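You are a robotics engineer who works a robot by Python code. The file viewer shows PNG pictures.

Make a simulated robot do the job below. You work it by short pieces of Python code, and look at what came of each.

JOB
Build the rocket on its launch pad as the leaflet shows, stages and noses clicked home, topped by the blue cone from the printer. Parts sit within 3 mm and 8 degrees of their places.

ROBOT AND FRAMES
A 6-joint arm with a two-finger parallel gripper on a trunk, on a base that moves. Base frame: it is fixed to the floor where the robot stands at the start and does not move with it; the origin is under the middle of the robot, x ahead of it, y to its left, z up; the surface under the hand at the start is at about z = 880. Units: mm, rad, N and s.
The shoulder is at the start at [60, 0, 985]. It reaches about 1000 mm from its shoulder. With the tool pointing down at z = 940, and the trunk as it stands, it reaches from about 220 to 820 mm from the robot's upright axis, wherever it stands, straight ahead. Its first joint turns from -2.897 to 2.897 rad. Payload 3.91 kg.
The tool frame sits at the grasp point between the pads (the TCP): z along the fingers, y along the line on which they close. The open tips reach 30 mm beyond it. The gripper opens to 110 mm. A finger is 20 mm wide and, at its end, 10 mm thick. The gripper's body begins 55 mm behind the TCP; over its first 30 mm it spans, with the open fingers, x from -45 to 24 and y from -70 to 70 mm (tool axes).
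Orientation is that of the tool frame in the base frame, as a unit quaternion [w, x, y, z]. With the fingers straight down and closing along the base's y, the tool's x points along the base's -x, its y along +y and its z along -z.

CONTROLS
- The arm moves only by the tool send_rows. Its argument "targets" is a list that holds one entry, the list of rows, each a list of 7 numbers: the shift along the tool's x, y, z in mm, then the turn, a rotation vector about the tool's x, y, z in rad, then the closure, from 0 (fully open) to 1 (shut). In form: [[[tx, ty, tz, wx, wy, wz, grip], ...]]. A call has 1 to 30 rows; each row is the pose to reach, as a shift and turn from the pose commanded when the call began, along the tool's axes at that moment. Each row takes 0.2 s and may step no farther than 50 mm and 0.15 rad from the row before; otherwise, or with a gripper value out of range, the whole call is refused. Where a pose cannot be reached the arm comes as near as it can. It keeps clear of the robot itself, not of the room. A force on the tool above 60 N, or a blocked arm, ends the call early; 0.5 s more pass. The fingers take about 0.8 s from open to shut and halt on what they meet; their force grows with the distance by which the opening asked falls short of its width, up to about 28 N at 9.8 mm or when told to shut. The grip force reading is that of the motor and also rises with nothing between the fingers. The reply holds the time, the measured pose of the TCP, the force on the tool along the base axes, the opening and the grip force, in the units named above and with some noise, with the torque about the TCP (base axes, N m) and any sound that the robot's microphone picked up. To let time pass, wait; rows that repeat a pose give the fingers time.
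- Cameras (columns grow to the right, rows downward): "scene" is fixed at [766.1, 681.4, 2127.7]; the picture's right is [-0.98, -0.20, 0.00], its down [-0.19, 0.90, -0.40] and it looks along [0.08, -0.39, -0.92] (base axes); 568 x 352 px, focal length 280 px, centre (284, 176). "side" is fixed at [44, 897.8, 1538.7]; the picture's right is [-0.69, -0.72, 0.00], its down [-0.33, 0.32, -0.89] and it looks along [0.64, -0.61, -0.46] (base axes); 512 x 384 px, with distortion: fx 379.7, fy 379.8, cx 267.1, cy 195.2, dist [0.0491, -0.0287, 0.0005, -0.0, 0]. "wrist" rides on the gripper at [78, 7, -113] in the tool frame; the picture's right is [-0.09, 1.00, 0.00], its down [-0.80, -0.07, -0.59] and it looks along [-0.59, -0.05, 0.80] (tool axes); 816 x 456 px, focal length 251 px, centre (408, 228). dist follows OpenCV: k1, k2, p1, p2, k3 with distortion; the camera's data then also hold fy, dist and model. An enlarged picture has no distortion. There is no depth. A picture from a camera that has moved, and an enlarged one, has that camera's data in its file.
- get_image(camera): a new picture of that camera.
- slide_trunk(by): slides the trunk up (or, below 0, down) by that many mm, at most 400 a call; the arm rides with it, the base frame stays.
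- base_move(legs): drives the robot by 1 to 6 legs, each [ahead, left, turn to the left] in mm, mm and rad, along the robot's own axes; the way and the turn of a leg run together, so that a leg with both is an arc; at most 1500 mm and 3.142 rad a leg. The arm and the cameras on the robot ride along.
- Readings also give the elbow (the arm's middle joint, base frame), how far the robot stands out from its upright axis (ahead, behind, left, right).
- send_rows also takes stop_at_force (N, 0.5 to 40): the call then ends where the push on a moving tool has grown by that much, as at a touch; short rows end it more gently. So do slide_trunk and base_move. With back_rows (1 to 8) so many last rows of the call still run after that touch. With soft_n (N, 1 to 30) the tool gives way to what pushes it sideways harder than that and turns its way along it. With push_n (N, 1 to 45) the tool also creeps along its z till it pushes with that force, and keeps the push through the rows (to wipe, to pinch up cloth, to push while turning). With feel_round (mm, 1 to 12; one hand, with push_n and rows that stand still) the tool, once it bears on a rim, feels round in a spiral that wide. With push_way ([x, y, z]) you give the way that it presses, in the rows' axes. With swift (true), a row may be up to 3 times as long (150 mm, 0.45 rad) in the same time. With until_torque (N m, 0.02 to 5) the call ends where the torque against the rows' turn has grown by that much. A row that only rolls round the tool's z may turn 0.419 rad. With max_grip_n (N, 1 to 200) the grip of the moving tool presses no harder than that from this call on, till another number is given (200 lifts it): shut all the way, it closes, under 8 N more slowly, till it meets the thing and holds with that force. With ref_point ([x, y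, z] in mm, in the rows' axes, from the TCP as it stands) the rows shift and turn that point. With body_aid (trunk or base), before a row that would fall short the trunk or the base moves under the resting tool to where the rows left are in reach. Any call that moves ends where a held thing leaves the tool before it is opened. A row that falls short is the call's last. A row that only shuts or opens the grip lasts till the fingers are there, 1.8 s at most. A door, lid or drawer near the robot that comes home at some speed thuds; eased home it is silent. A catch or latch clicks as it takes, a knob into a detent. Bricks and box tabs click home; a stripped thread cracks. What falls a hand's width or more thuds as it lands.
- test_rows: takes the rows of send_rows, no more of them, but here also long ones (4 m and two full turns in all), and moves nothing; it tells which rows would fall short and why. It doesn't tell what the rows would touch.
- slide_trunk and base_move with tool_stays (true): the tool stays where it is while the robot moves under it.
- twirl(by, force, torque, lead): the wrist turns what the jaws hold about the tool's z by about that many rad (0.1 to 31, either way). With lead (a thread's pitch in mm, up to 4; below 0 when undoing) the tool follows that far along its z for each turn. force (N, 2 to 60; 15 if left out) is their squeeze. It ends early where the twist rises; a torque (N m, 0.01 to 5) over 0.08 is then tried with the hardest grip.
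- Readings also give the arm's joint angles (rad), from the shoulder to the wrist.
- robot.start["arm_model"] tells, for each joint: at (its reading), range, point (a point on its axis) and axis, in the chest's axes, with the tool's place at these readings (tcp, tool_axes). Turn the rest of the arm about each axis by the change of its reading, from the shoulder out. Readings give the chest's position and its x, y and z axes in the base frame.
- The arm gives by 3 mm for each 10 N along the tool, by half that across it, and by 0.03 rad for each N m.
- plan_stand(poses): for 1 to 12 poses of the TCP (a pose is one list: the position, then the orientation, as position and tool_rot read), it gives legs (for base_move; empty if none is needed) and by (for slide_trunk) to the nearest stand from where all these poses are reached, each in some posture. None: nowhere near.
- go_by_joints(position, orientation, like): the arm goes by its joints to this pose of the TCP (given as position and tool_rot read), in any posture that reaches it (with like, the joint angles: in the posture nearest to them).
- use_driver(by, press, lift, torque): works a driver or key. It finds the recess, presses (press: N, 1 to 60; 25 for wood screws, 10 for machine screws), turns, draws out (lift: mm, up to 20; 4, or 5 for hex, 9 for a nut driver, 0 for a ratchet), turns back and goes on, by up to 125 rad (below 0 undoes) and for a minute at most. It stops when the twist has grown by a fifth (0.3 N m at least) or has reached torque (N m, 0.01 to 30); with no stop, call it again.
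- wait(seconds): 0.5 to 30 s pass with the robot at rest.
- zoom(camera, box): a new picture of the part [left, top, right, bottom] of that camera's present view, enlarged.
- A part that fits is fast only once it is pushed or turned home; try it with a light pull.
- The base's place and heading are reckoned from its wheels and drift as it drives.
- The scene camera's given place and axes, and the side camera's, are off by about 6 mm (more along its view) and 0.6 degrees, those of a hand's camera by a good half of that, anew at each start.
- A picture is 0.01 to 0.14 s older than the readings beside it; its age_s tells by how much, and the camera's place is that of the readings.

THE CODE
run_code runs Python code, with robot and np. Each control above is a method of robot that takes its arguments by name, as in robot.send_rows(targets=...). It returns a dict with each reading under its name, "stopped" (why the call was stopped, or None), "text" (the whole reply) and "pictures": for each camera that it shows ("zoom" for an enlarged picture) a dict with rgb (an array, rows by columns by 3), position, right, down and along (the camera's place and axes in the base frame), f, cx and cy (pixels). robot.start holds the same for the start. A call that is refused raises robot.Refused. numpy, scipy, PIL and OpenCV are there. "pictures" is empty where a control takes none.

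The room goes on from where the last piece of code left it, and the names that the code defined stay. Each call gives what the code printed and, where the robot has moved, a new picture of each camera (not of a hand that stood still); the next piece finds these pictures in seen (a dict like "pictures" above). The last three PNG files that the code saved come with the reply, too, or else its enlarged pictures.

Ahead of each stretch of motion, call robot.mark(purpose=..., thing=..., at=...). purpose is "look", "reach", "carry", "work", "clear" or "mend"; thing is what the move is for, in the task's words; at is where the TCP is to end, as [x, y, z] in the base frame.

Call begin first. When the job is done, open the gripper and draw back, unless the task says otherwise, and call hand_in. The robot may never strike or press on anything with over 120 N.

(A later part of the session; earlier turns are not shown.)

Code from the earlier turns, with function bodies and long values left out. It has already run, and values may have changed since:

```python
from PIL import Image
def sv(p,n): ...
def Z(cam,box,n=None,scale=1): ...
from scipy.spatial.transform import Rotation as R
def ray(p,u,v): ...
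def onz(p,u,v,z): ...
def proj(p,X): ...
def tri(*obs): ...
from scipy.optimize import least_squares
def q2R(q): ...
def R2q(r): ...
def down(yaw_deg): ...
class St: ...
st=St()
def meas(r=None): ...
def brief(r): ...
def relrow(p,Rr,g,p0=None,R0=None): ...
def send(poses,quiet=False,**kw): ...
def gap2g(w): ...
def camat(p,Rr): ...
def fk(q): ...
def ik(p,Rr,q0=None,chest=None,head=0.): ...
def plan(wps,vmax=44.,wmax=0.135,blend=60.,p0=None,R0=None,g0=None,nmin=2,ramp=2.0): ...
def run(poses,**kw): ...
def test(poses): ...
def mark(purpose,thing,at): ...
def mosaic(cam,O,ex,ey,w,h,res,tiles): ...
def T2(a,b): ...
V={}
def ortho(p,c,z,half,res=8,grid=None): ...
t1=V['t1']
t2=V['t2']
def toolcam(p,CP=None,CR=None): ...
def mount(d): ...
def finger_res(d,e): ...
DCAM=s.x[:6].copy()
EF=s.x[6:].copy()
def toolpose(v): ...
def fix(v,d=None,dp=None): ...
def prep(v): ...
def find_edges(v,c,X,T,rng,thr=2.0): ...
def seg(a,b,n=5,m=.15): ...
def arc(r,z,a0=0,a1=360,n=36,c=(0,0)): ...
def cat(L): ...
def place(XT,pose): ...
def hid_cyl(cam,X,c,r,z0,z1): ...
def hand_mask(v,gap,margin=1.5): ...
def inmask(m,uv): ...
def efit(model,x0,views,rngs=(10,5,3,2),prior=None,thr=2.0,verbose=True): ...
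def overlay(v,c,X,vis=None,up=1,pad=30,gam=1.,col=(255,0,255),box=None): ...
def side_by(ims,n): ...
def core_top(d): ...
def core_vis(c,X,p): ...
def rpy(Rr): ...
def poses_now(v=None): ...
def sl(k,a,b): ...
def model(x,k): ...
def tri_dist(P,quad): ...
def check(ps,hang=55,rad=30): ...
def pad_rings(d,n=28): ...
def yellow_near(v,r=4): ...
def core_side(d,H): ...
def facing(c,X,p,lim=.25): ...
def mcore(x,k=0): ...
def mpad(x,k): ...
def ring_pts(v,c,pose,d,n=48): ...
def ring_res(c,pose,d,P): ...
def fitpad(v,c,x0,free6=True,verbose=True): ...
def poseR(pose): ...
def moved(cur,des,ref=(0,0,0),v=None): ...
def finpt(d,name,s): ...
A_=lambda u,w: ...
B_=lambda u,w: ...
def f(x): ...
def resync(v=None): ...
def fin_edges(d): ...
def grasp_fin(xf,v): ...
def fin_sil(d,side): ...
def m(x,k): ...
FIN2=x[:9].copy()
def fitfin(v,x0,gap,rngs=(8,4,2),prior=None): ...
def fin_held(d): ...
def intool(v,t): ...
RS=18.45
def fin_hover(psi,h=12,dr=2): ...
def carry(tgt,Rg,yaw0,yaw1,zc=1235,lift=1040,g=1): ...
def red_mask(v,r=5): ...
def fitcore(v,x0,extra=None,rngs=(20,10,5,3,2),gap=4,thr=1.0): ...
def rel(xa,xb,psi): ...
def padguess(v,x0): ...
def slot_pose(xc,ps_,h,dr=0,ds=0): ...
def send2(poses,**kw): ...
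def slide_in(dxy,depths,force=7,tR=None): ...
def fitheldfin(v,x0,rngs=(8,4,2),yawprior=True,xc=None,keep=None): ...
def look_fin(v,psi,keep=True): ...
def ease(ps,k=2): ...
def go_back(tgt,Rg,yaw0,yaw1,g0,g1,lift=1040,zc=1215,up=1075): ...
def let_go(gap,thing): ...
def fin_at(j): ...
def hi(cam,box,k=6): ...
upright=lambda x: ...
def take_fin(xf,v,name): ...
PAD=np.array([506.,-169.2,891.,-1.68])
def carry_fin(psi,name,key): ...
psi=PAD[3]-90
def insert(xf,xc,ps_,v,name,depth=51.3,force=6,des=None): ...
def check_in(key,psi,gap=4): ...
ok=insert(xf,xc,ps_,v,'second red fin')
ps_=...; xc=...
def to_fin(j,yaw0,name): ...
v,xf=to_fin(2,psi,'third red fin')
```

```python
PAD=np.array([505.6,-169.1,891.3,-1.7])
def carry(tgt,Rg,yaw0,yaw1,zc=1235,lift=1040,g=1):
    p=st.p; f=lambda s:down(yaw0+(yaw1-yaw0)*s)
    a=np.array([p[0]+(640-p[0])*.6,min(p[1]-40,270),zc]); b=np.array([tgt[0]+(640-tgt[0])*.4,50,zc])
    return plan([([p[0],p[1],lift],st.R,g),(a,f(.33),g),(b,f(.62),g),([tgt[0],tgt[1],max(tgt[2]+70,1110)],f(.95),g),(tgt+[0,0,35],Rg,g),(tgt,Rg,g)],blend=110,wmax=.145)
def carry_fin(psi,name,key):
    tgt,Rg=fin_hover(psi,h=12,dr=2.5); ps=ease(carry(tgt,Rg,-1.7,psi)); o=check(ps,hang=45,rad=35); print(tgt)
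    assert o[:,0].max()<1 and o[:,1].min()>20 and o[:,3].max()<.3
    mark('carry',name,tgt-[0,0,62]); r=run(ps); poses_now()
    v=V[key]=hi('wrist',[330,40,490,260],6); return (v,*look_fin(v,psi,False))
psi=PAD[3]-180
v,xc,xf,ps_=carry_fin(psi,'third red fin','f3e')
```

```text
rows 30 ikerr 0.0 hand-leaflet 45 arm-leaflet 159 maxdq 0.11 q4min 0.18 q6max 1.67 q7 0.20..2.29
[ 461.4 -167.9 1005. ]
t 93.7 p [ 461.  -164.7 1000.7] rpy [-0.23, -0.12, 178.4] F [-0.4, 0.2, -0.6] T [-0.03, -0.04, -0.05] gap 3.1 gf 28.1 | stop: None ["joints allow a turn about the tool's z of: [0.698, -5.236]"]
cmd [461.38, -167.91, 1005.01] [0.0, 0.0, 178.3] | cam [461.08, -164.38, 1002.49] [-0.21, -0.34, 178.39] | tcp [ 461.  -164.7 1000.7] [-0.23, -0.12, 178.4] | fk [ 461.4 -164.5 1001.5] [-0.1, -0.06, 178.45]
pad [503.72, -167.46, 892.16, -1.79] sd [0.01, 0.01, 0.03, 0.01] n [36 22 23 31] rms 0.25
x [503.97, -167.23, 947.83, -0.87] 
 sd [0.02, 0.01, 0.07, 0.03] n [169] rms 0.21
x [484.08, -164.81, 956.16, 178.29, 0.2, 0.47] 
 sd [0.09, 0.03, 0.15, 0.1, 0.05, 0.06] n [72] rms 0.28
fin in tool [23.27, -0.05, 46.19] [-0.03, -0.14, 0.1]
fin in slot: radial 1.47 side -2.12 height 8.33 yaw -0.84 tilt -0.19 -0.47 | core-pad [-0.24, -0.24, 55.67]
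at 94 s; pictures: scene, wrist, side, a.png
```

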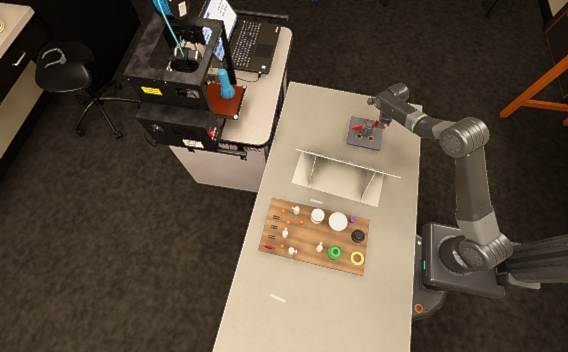

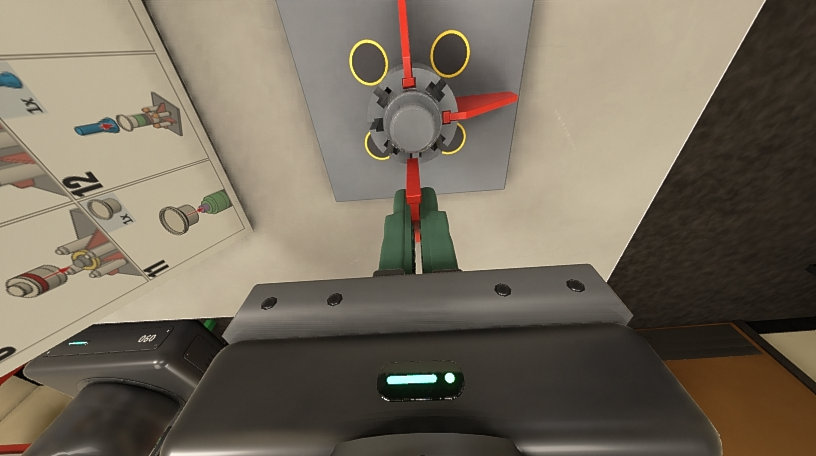

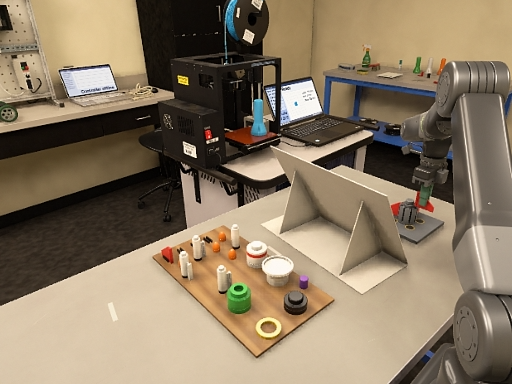

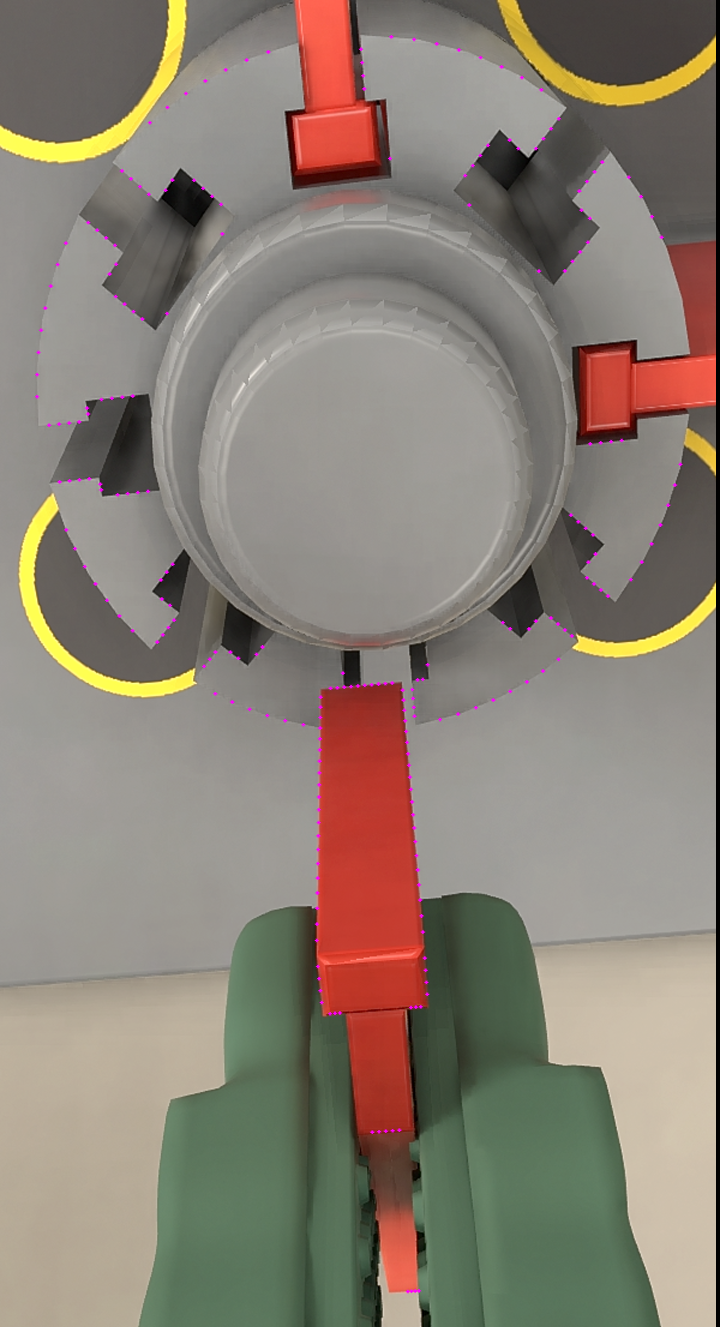

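```python
def des_pose(xf,xc,ps_,dyaw=0,kt=.5):
    d=slot_pose(xc,ps_,xf[2]-xc[2]); d[3]+=dyaw; d[4:]=np.array(xf[4:6])*(1-kt); return d
ok=insert(xf,xc,ps_,v,'third red fin',des=des_pose(xf,xc,ps_,-.6))
if ok: v,xc,d=check_in('f3h',psi)
else: v=V['f3f']=hi('wrist',[330,50,490,260],6); xc,xf,ps_=look_fin(v,psi)
```

```text
t 96.2 p [ 462.3 -168.2  992.9] rpy [-0.23, 0.23, 178.4] F [-0.2, -0.9, 0.6] T [0.01, -0.02, -0.01] gap 3.1 gf 27.9 | stop: stopped in row 10: the force on the tool changed by as much as was asked; the commanded pose now lies on the row's line, as far along as the tool got ["joints allow a turn about the tool's z of: [0.698, -5.236]", "stopped in row 10: the force on the tool changed by as much as was asked; the commanded pose now lies on the row's line, as far along as the tool got"]
went down 7.8 of 59.6
pad [505.23, -167.24, 891.16, -1.78] sd [0.01, 0.01, 0.04, 0.01] n [29 19 23 29] rms 0.26
x [505.25, -167.03, 946.82, -0.87] 
 sd [0.02, 0.01, 0.07, 0.03] n [163] rms 0.26
x [486.86, -168.47, 946.83, 178.29, 0.41, -0.23] 
 sd [0.15, 0.04, 0.2, 0.09, 0.06, 0.07] n [52] rms 0.24
fin in tool [23.24, -0.06, 46.23] [-0.01, -0.09, 0.1]
fin in slot: radial -0.08 side 1.71 height 0.01 yaw -0.84 tilt -0.41 0.23 | core-pad [-0.02, -0.21, 55.66]
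at 96 s; pictures: scene, wrist, side, a.png
```

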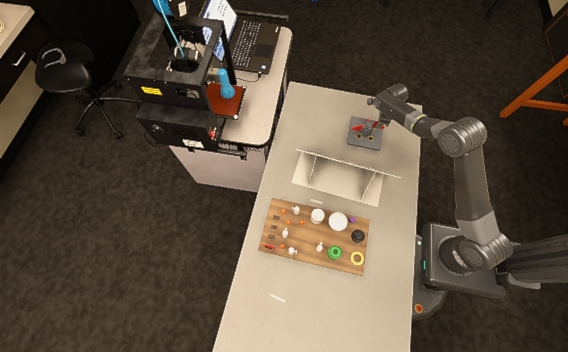

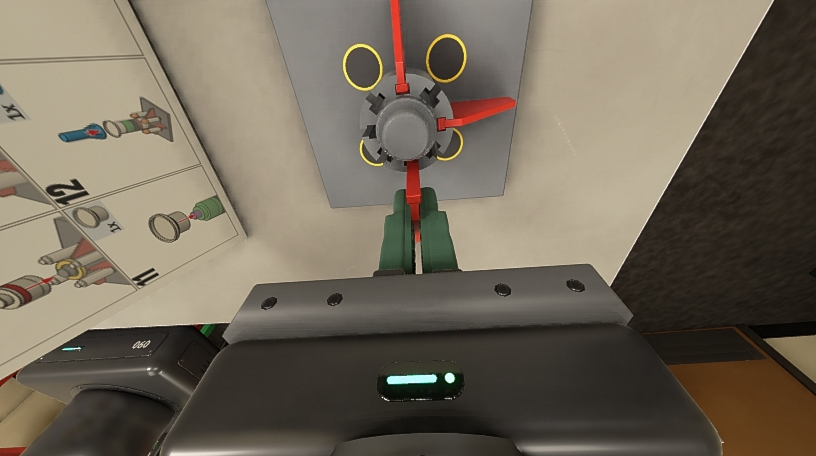

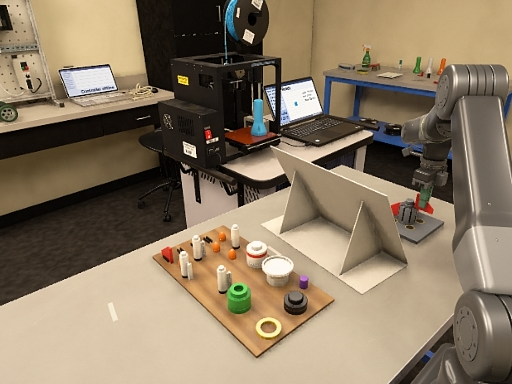

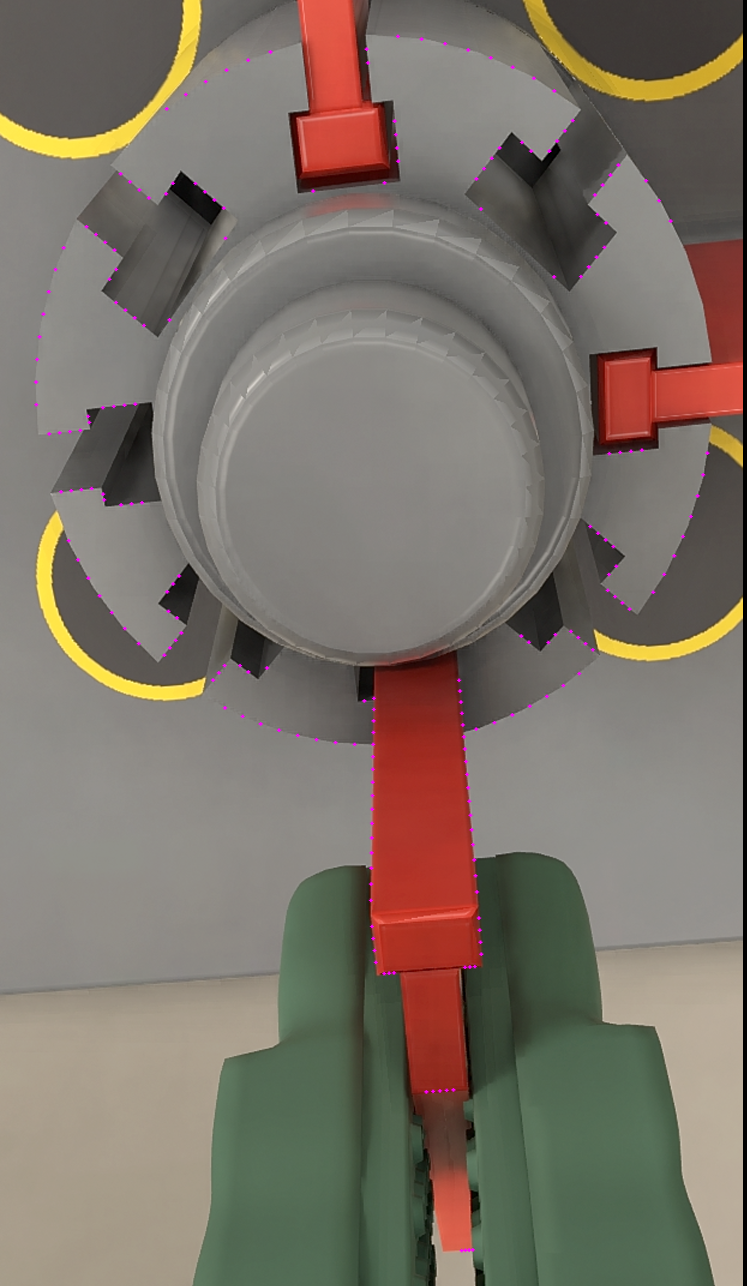

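```python
def sweep_in(d,ps_,name,depth=51.3,force=7):
    """d: radial, side error while resting on the rim"""
    Rz=R.from_euler('z',ps_,degrees=True); e=-Rz.apply([d[0],d[1],0]); n=np.linalg.norm(e); u=e/n; p0=st.p.copy(); tR=st.R; z0=meas()[0][2]
    seq=[(a,dz) for a,dz in [(n-1.6,0),(n-1.0,.1),(n-.5,.3),(n-.15,.5),(n+.15,.7),(n+.35,1.0),(n+.2,1.6),(n,2.6),(n,4)] if a>0]
    ps=[(p0+u*a-[0,0,dz],tR,1) for a,dz in seq]+[(p0+e-[0,0,a],tR,1) for a in [7]+list(np.arange(11,depth-4,4.8))+[depth-2.5,depth-.5,depth+1,depth+2.5,depth+4,depth+5.5]]
    mark('work',name,meas()[0]-[0,0,depth]); r=send2(ps[:30],stop_at_force=force); dz=z0-meas()[0][2]; print('went down %.1f'%dz); return dz>depth-3
ok=sweep_in((-.08,1.71),ps_,'third red fin')
if ok: v,xc,d=check_in('f3h',psi)
else: v=V['f3g']=hi('wrist',[330,50,490,260],6); xc,xf,ps_=look_fin(v,psi)
```

```text
t 101.5 p [ 462.1 -166.9  942.6] rpy [-0.23, 0.23, 178.4] F [-0.4, -0.5, 1.1] T [-0.02, -0.01, 0.0] gap 3.1 gf 28.2 | stop: stopped in row 24: the force on the tool changed by as much as was asked; the commanded pose now lies on the row's line, as far along as the tool got ["joints allow a turn about the tool's z of: [0.698, -5.236]", "stopped in row 24: the force on the tool changed by as much as was asked; the commanded pose now lies on the row's line, as far along as the tool got"]
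went down 50.3
pad [503.78, -167.65, 891.49, -1.71] sd [0.01, 0.01, 0.05, 0.02] n [20  2 11 13] rms 0.31
x [503.39, -167.43, 947.24, -1.86] 
 sd [0.02, 0.01, 0.04, 0.02] n [142] rms 0.36
radial -0.50 side -0.04 height -51.11
at 102 s; pictures: scene, wrist, side, a.png
```

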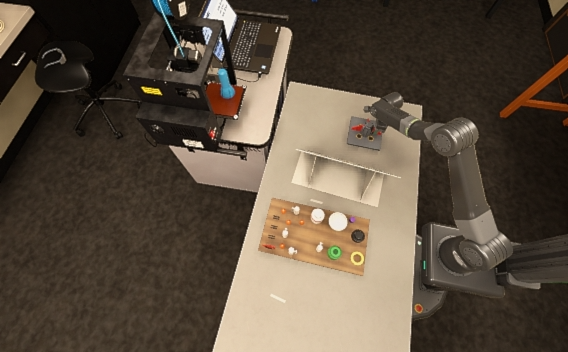

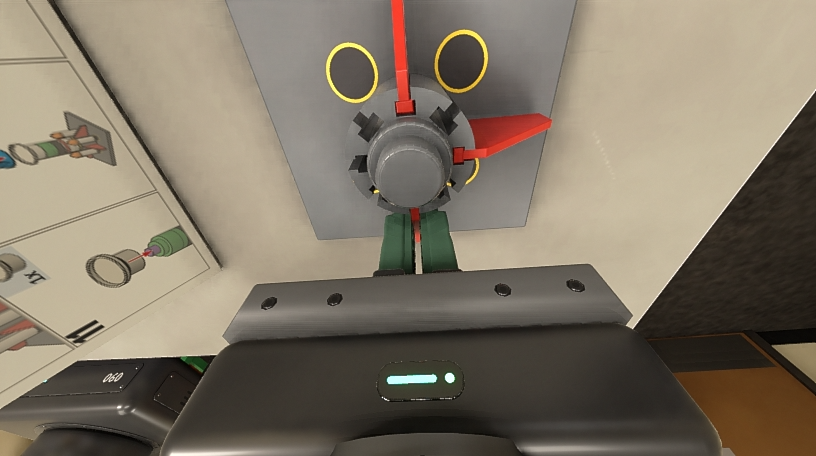

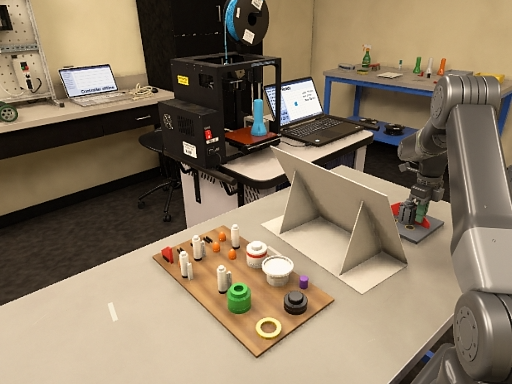

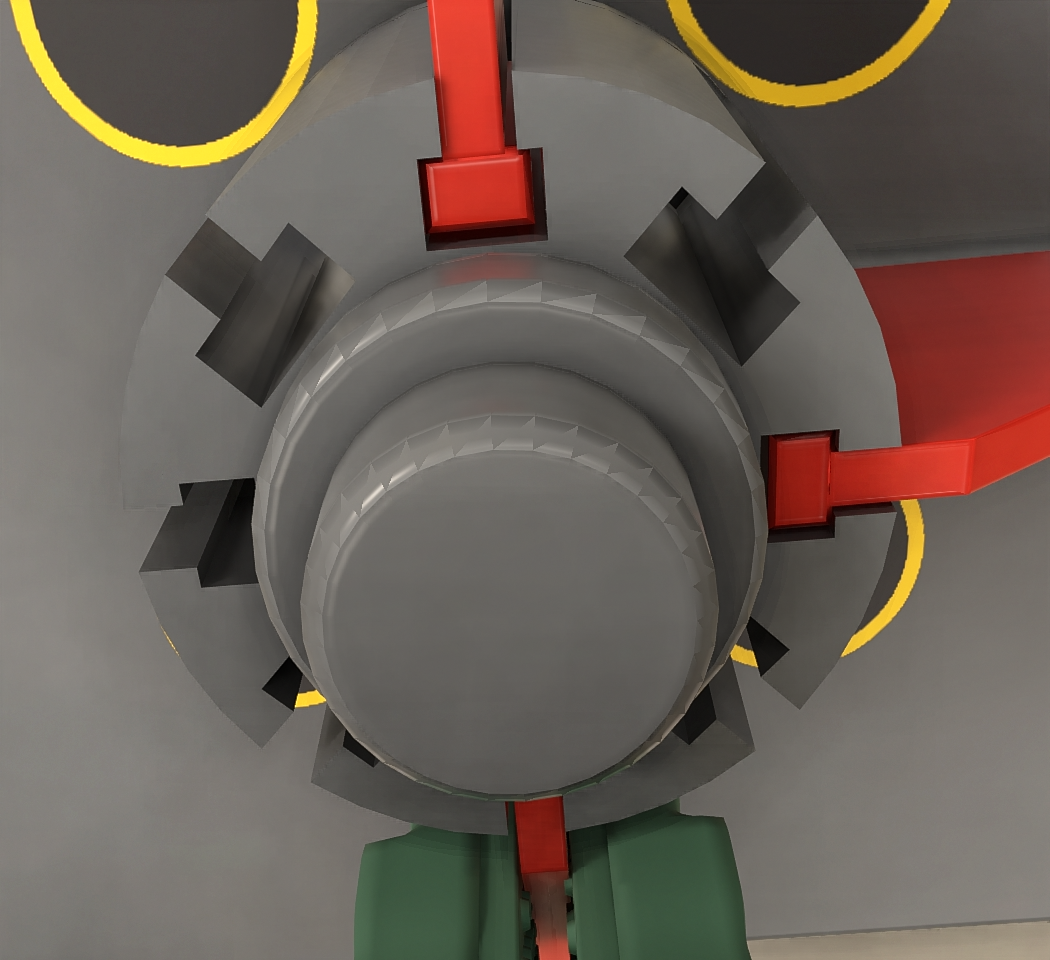

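```python
def resync(v=None):
    """position only: the commanded turn is tracked exactly"""
    v=v or robot.get_image(camera='wrist')['pictures']['wrist']; st.p=toolpose(v)[0].copy()
def resync2():
    v=robot.get_image(camera='wrist')['pictures']['wrist']; st.p=(toolpose(v)[0]+meas()[0])/2
def go_back(tgt,Rg,yaw0,yaw1,g0,g1,lift=1040,zc=1215,up=1075):
    p=st.p; f=lambda s:down(yaw0+(yaw1-yaw0)*s)
    a=np.array([p[0]+(620-p[0])*.4,-10,zc]); b=np.array([tgt[0]+(640-tgt[0])*.7,240,zc])
    return ease(plan([([p[0],p[1],p[2]+50],st.R,g0),([p[0],p[1],lift],f(.08),g0),(a,f(.38),(g0+g1)/2),(b,f(.66),g1),([tgt[0]+(b[0]-tgt[0])*.14,tgt[1]+(b[1]-tgt[1])*.14,up],f(.96),g1),(tgt,Rg,g1)],blend=100,wmax=.145))
let_go(22,'third red fin'); resync2()
v,xf=to_fin(3,psi,'fourth red fin')
if np.abs(xf[:3]-fin_at(3)[:3]).max()<3 and len(efit.E[0][0])>55: w=take_fin(xf,v,'fourth red fin')
```

```text
t 102.3 p [ 461.9 -167.   942.4] rpy [-0.46, 0.22, 178.51] F [-0.2, 0.8, -0.2] T [0.01, -0.01, -0.01] gap 22.1 gf 0.0 | stop: None ['mean force: [-0.18, 0.0, 0.28]', "joints allow a turn about the tool's z of: [0.698, -5.236]"]
rows 29 ikerr 0.0 hand-leaflet 40 arm-leaflet 141 maxdq 0.13 q4min 0.12 q6max 1.62 q7 0.26..2.29
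t 109.1 p [862.4 496.9 981.6] rpy [0.11, 0.12, -1.95] F [1.1, 1.3, -0.4] T [-0.04, 0.02, -0.02] gap 23.4 gf 0.1 | stop: None ["joints allow a turn about the tool's z of: [2.618, -3.142]"]
cmd [862.17, 498.26, 979.6] [0.0, 0.0, -1.67] | cam [862.7, 495.66, 982.11] [0.12, -0.1, -1.97] | tcp [862.4 496.9 981.6] [0.11, 0.12, -1.95] | fk [863.2 496.2 981.8] [0.15, 0.01, -1.99]
x [838.65, 497.63, 885.99, -1.76, -0.04, 0.03] 
 sd [0.12, 0.04, 0.31, 0.06, 0.05, 0.06] n [89] rms 0.33
fin in tool [24.27, 0.93, 96.08] [0.16, 0.13, -0.21]
t 111.7 p [863.1 499.3 930.2] rpy [0.11, 0.12, -1.95] F [-0.9, 0.6, 0.8] T [0.05, -0.01, -0.01] gap 23.4 gf 0.0 | stop: None ["joints allow a turn about the tool's z of: [2.618, -3.142]"]
x [839.87, 498.79, 885.22, -1.71, -0.11, 0.13] 
 sd [0.08, 0.03, 0.14, 0.55, 0.06, 0.05] n [73] rms 0.2
fin in tool [23.87, -0.8, 44.98] [0.18, 0.13, -0.2]
t 112.5 p [863.1 498.9 930.3] rpy [-0.0, 0.11, -1.95] F [-0.2, -0.7, -0.2] T [-0.01, -0.03, 0.05] gap 3.3 gf 28.3 | stop: None ['mean force: [-0.05, -0.1, 0.12]', "joints allow a turn about the tool's z of: [2.618, -3.142]"]
cmd [862.13, 496.91, 931.49] [0.0, 0.0, -1.76] | cam [863.75, 498.37, 930.35] [0.03, 0.04, -1.91] | tcp [863.1 498.9 930.3] [-0.0, 0.11, -1.95] | fk [863.  499.4 931. ] [0.14, 0.02, -1.89]
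x [840.2, 499.13, 885.47, -2.0, 0.1, 0.32] 
 sd [0.09, 0.03, 0.16, 0.1, 0.05, 0.06] n [71] rms 0.26
fin in tool [23.54, -0.04, 44.9] [-0.06, 0.28, 0.1]
at 113 s; pictures: scene, wrist, side, a.png, b.png
```

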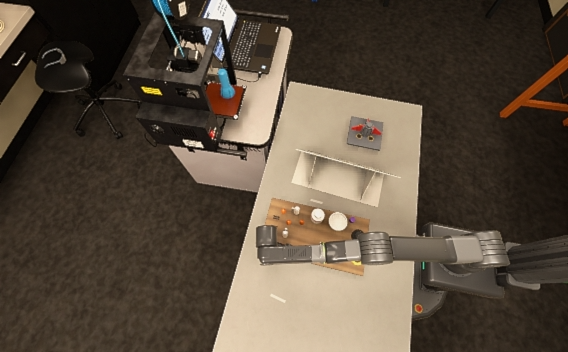

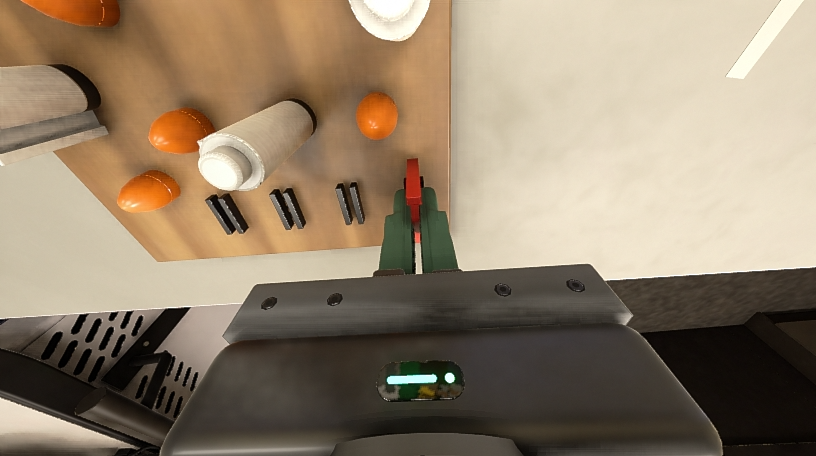

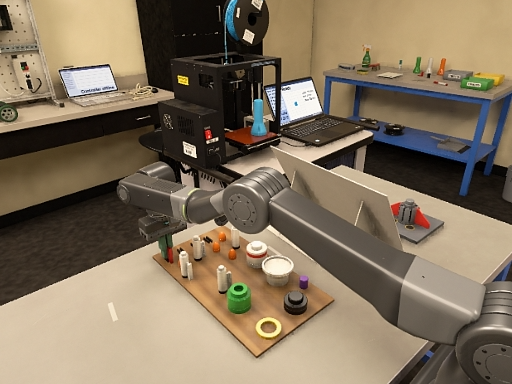

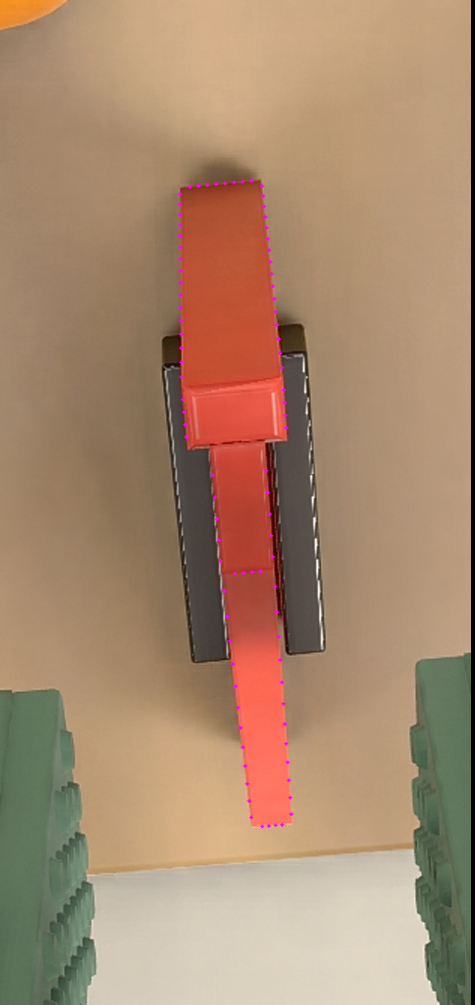

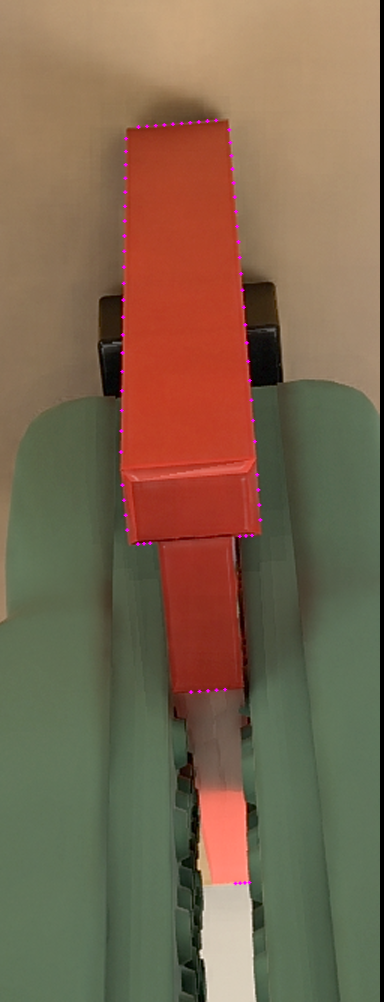

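```python
def tail(tgt,Rg,g,hs=(26,17,10.5,5.5,2,.4,0)): return [(tgt+[0,0,h],Rg,g) for h in hs]
def carry(tgt,Rg,yaw0,yaw1,zc=1235,lift=1040,g=1,inward=0):
    p=st.p; f=lambda s:down(yaw0+(yaw1-yaw0)*s)
    a=np.array([p[0]+(640-p[0])*.6,min(p[1]-40,270),zc]); b=np.array([tgt[0]+(640-tgt[0])*.4,50,zc])
    ps=plan([([p[0],p[1],p[2]+30],st.R,g),([p[0]-inward,p[1],lift],st.R,g),(a,f(.33),g),(b,f(.64),g),([tgt[0],tgt[1],max(tgt[2]+100,1120)],f(.98),g),(tgt+[0,0,37],Rg,g)],blend=100,wmax=.145)
    return ps+tail(tgt,Rg,g)
def run(poses,**kw):
    r=None
    while poses:
        n=len(poses) if len(poses)<=30 else len(poses)-7 if len(poses)<=37 else 30
        r=send2(poses[:n],quiet=len(poses)>n,**kw); poses=poses[n:]
        if r['stopped']:
            if poses: brief(r)
            break
    return r
def carry_fin(psi,name,key):
    tgt,Rg=fin_hover(psi,h=10,dr=2.5); ps=carry(tgt,Rg,-1.7,psi,inward=12); o=check(ps,hang=45,rad=35); print(tgt)
    assert o[:,0].max()<1 and o[:,1].min()>20 and o[:,3].max()<.3
    mark('carry',name,tgt-[0,0,62]); r=run(ps); poses_now()
    v=V[key]=hi('wrist',[330,40,490,260],6); return (v,*look_fin(v,psi,False))
resync2(); psi=PAD[3]+90
v,xc,xf,ps_=carry_fin(psi,'fourth red fin','f4e')
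```

```text
rows 32 ikerr 0.0 hand-leaflet 45 arm-leaflet 145 maxdq 0.17 q4min 0.14 q6max 1.68 q7 -2.32..0.26
[ 506.9 -124.6 1001.9]
t 120.3 p [ 505.4 -123.4 1000.5] rpy [-0.08, 0.08, 87.89] F [-0.1, 0.2, -1.0] T [0.0, 0.01, 0.01] gap 3.3 gf 27.5 | stop: None ["joints allow a turn about the tool's z of: [5.236, -0.698]"]
cmd [506.88, -124.63, 1001.9] [0.0, 0.0, 88.3] | cam [506.06, -123.76, 1000.87] [-0.07, -0.12, 88.07] | tcp [ 505.4 -123.4 1000.5] [-0.08, 0.08, 87.89] | fk [ 506.  -122.4 1001. ] [-0.09, -0.09, 87.98]
pad [506.03, -167.47, 891.44, -1.71] sd [0.01, 0.01, 0.04, 0.01] n [20 24 31 37] rms 0.25
x [505.85, -166.85, 947.11, -1.89] 
 sd [0.01, 0.02, 0.08, 0.03] n [142] rms 0.29
x [505.37, -147.07, 955.78, 87.97, -0.11, -0.04] 
 sd [0.03, 0.09, 0.17, 0.1, 0.06, 0.05] n [67] rms 0.3
fin in tool [23.41, -0.04, 45.04] [-0.02, 0.22, 0.1]
fin in slot: radial 1.30 side 1.13 height 8.67 yaw -0.14 tilt -0.05 0.10 | core-pad [0.62, 0.2, 55.66]
at 120 s; pictures: scene, wrist, side, a.png
```

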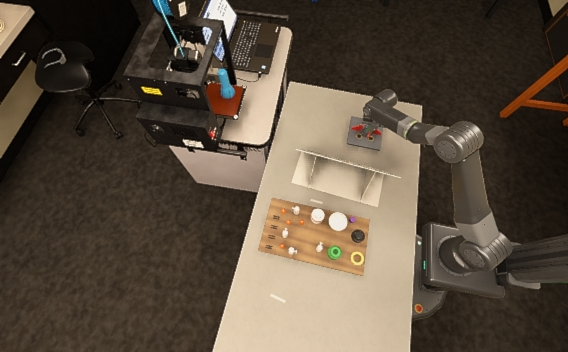

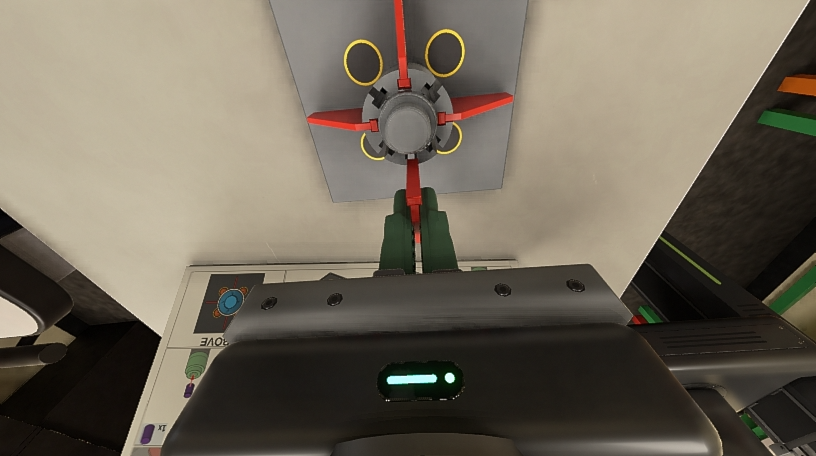

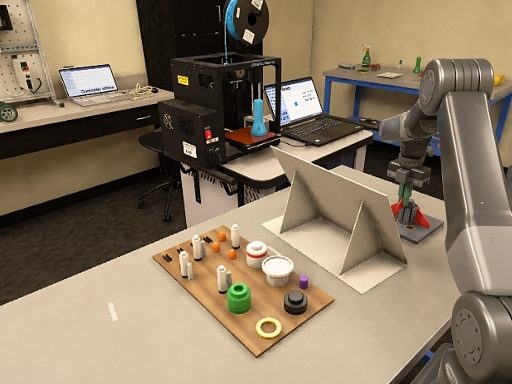

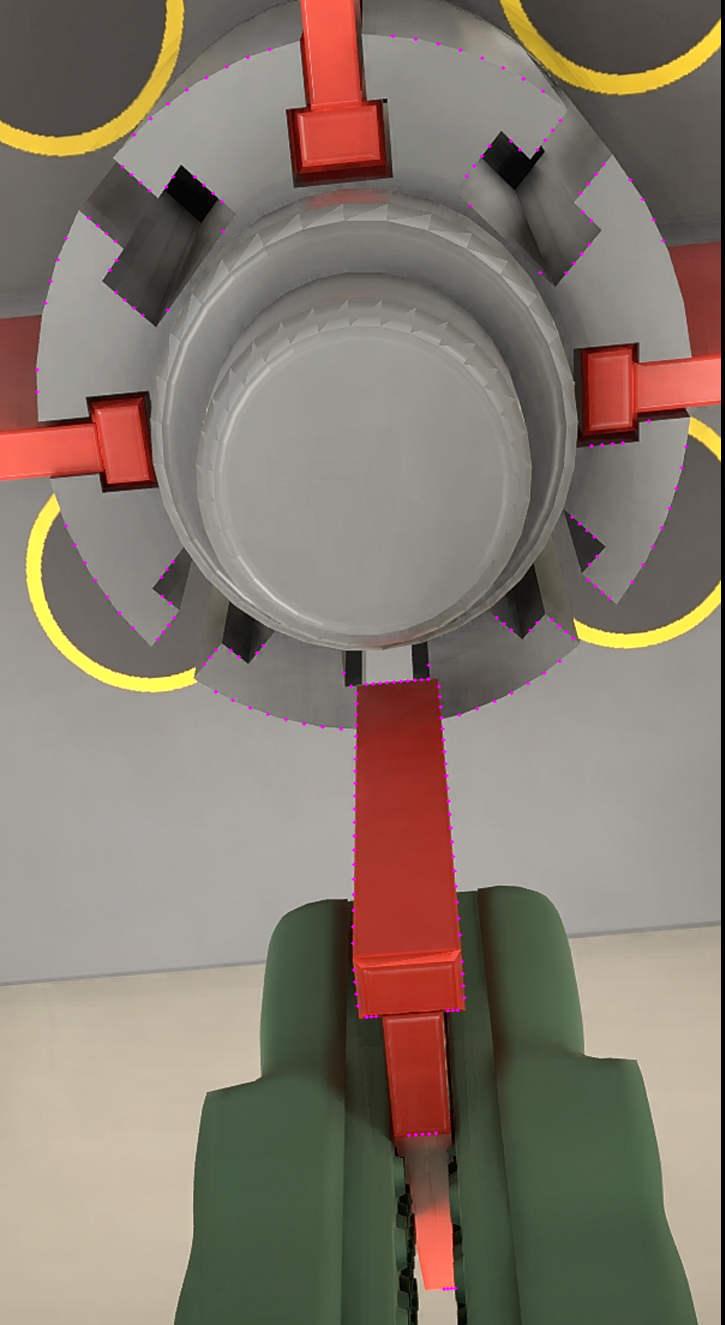

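```python
ok=insert(xf,xc,ps_,v,'fourth red fin',des=des_pose(xf,xc,ps_,0,0))
if ok: v,xc,d=check_in('f4h',psi)
else: v=V['f4f']=hi('wrist',[330,50,490,260],6); xc,xf,ps_=look_fin(v,psi)
```

```text
t 125.2 p [ 506.7 -125.8  940.6] rpy [-0.08, 0.08, 87.89] F [-0.4, -1.2, -0.1] T [-0.04, -0.03, -0.01] gap 3.3 gf 27.8 | stop: stopped in row 22: the force on the tool changed by as much as was asked; the commanded pose now lies on the row's line, as far along as the tool got ["joints allow a turn about the tool's z of: [5.236, -0.698]", "stopped in row 22: the force on the tool changed by as much as was asked; the commanded pose now lies on the row's line, as far along as the tool got"]
went down 59.9 of 60.0
pad [506.56, -167.59, 892.23, -1.72] sd [0.01, 0.01, 0.05, 0.02] n [ 1 10 13 20] rms 0.49
x [506.21, -167.61, 947.96, -1.85] 
 sd [0.01, 0.02, 0.05, 0.03] n [126] rms 0.39
radial -0.20 side -0.41 height -51.02
at 125 s; pictures: scene, wrist, side, a.png
```

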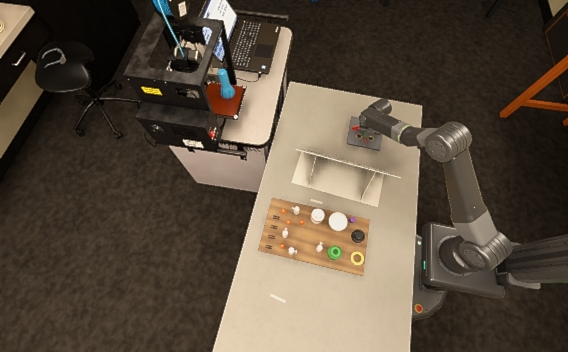

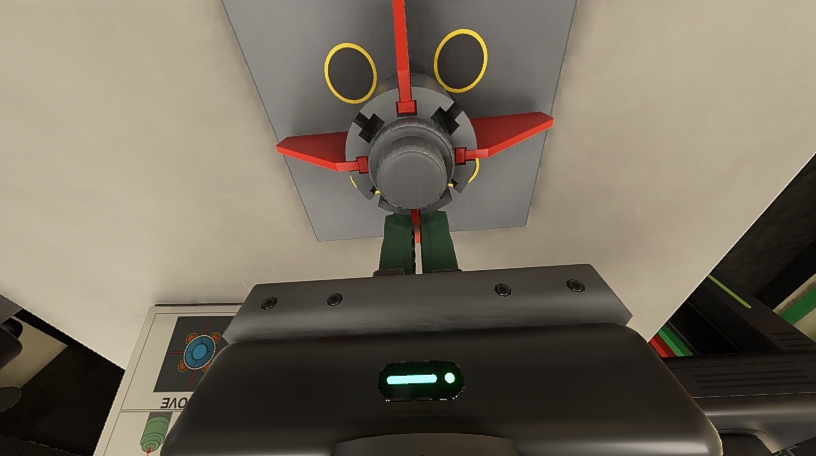

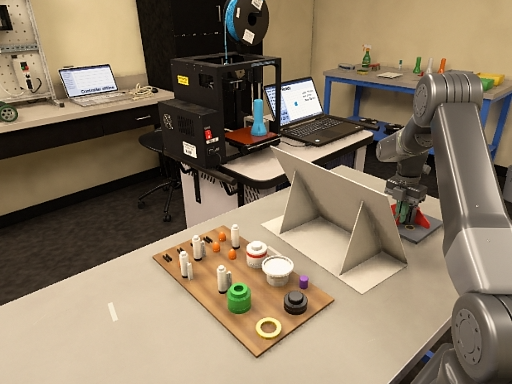

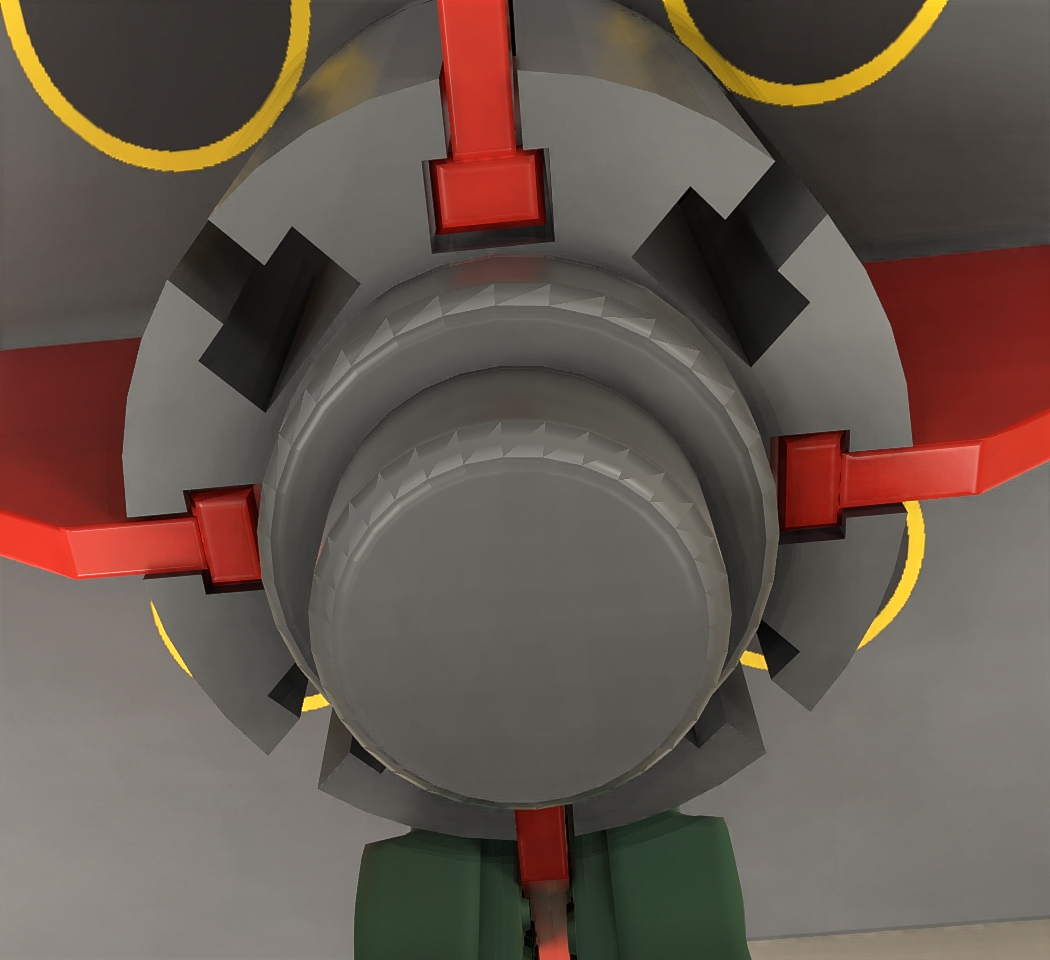

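```python
keys=[k for k in V if isinstance(V[k],dict) and 'ringP' in V[k]]; print(keys)
def fb(x):
    d=x[:6]; e=x[6:13]; pad=x[13:17]; rd=np.array([x[17],x[18]]); o=[finger_res(d,e),d[:3]/4,d[3:]/.008,[(x[17]-42)/.15]]
    for i,k in enumerate(keys):
        dp=x[19+6*i:25+6*i]; o+=[ring_res(fix(V[k],d,dp),pad,rd,V[k]['ringP'])/.6,dp[:3]/.55,dp[3:]/.0012]
    return np.concatenate(o)
s=least_squares(fb,np.r_[DCAM,EF,505.5,-168.2,891.3,-1.7,42,13.2,np.zeros(6*len(keys))],loss='soft_l1',x_scale='jac')
sdv=np.sqrt(np.diag(np.linalg.inv(s.jac.T@s.jac)))
print(np.round(s.x[:19],4).tolist()); print(np.round(sdv[:19],4).tolist()); print('old',np.round(DCAM,4).tolist())
print(np.round(s.x[19:].reshape(-1,6)*[1,1,1,1e3,1e3,1e3],1))
sb=s
```

```text
['p2', 'p3', 'p4', 'p5', 'f1e', 'f1f', 'f1g', 'f2e', 'f2h', 'f3e', 'f3f', 'f3h', 'f4e', 'f4h']
[5.6735, -4.3903, 0.836, 0.001, 0.0, 0.003, 9.8796, 0.5304, 29.8868, 22.2113, -62.4237, 46.4894, 25.5142, 505.2973, -168.3089, 893.1215, -1.7341, 41.9592, 13.2195]
[0.2768, 0.1896, 1.1106, 0.0005, 0.0006, 0.0017, 0.185, 0.2142, 0.9809, 2.5038, 2.2769, 1.9064, 1.0474, 0.2497, 0.2076, 1.1754, 0.0989, 0.1327, 0.0419]
old [4.2077, -4.469, 2.1738, 0.002, 0.0032, 0.0029]
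[[ 0.7 -1.2  0.2 -0.3 -0.1 -2.2]
 [ 0.2  0.1  0.7 -0.1  0.5  0.5]
 [-0.3  0.9  0.1  1.  -0.3 -0.5]
 [ 0.9  0.7  0.9 -0.2  0.2  0.2]
 [ 0.4  0.6  0.3  0.3 -0.2 -0.2]
 [-1.1  0.3  0.5 -0.1 -0.1 -0.9]
 [-0.2  0.2 -1.  -0.  -0.1  0.4]
 [ 0.7 -0.2 -0.2  0.5 -0.6 -0.6]
 [-0.8 -0.3 -0.4 -0.5 -0.2  0.1]
 [ 0.6 -0.6 -0.8  0.2 -2.1  1.1]
 [-0.7 -0.7  0.2 -0.2  0.4  0.9]
 [ 0.5 -0.4 -0.1 -0.  -0.1 -0.1]
 [-0.4 -0.1 -0.   0.6 -0.  -0.2]
 [-1.   0.3 -0.8  0.3  0.2  0. ]]
at 125 s; pictures: none, as the robot has not moved
```

```python
DCAM=sb.x[:6].copy(); EF=sb.x[6:13].copy(); PAD=np.array([505.3,-168.3,893.1,-1.73]); ZC=948.85
a,b=fix(t1),fix(t2)
B={}
for n,u1,u2 in [('b1',(698,380),(1074,177)),('b3',(571,853),(847,989)),('b4',(280,823),(326,882))]: B[n]=tri((a,*u1),(b,*u2))[0]; print(n,B[n])
B['b2']=onz(a,745,727,963.5); print(B['b2'])
print('b1 rail',[onz(b,*u,937.5) for u in [(912,105),(938,110),(926,187),(899,183)]])
print('b2 rail',[onz(b,*u,937.5) for u in [(1115,696),(1162,693),(1160,711),(1116,713)]])
print('b3 rail',[onz(b,*u,937.5) for u in [(754,908),(772,908),(773,938),(754,939)]])
w=V['f1a']; Image.fromarray(w['rgb'][:260,100:520]).resize((1260,780)).save('a.png')
w=V['t3w']; Image.fromarray(w['rgb'][60:370,1110:1580]).resize((1410,930),Image.LANCZOS).save('b.png')
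```

```text
b1 [653.5 465.5 963.7]
b3 [805.5 435.7 963.5]
b4 [776.1 323.9 963.5]
[766.8 498.8 963.5]
b1 rail [array([644.5, 443.9, 937.5]), array([645.1, 448. , 937.5]), array([654.9, 446.7, 937.5]), array([654.4, 442.3, 937.5])]
b2 rail [array([743.9, 492.9, 937.5]), array([743.2, 502.9, 937.5]), array([747.4, 503.3, 937.5]), array([747.9, 493.8, 937.5])]
b3 rail [array([800.9, 412.5, 937.5]), array([800.9, 417. , 937.5]), array([810.4, 416.9, 937.5]), array([810.7, 412.1, 937.5])]
at 125 s; pictures: a.png, b.png
```

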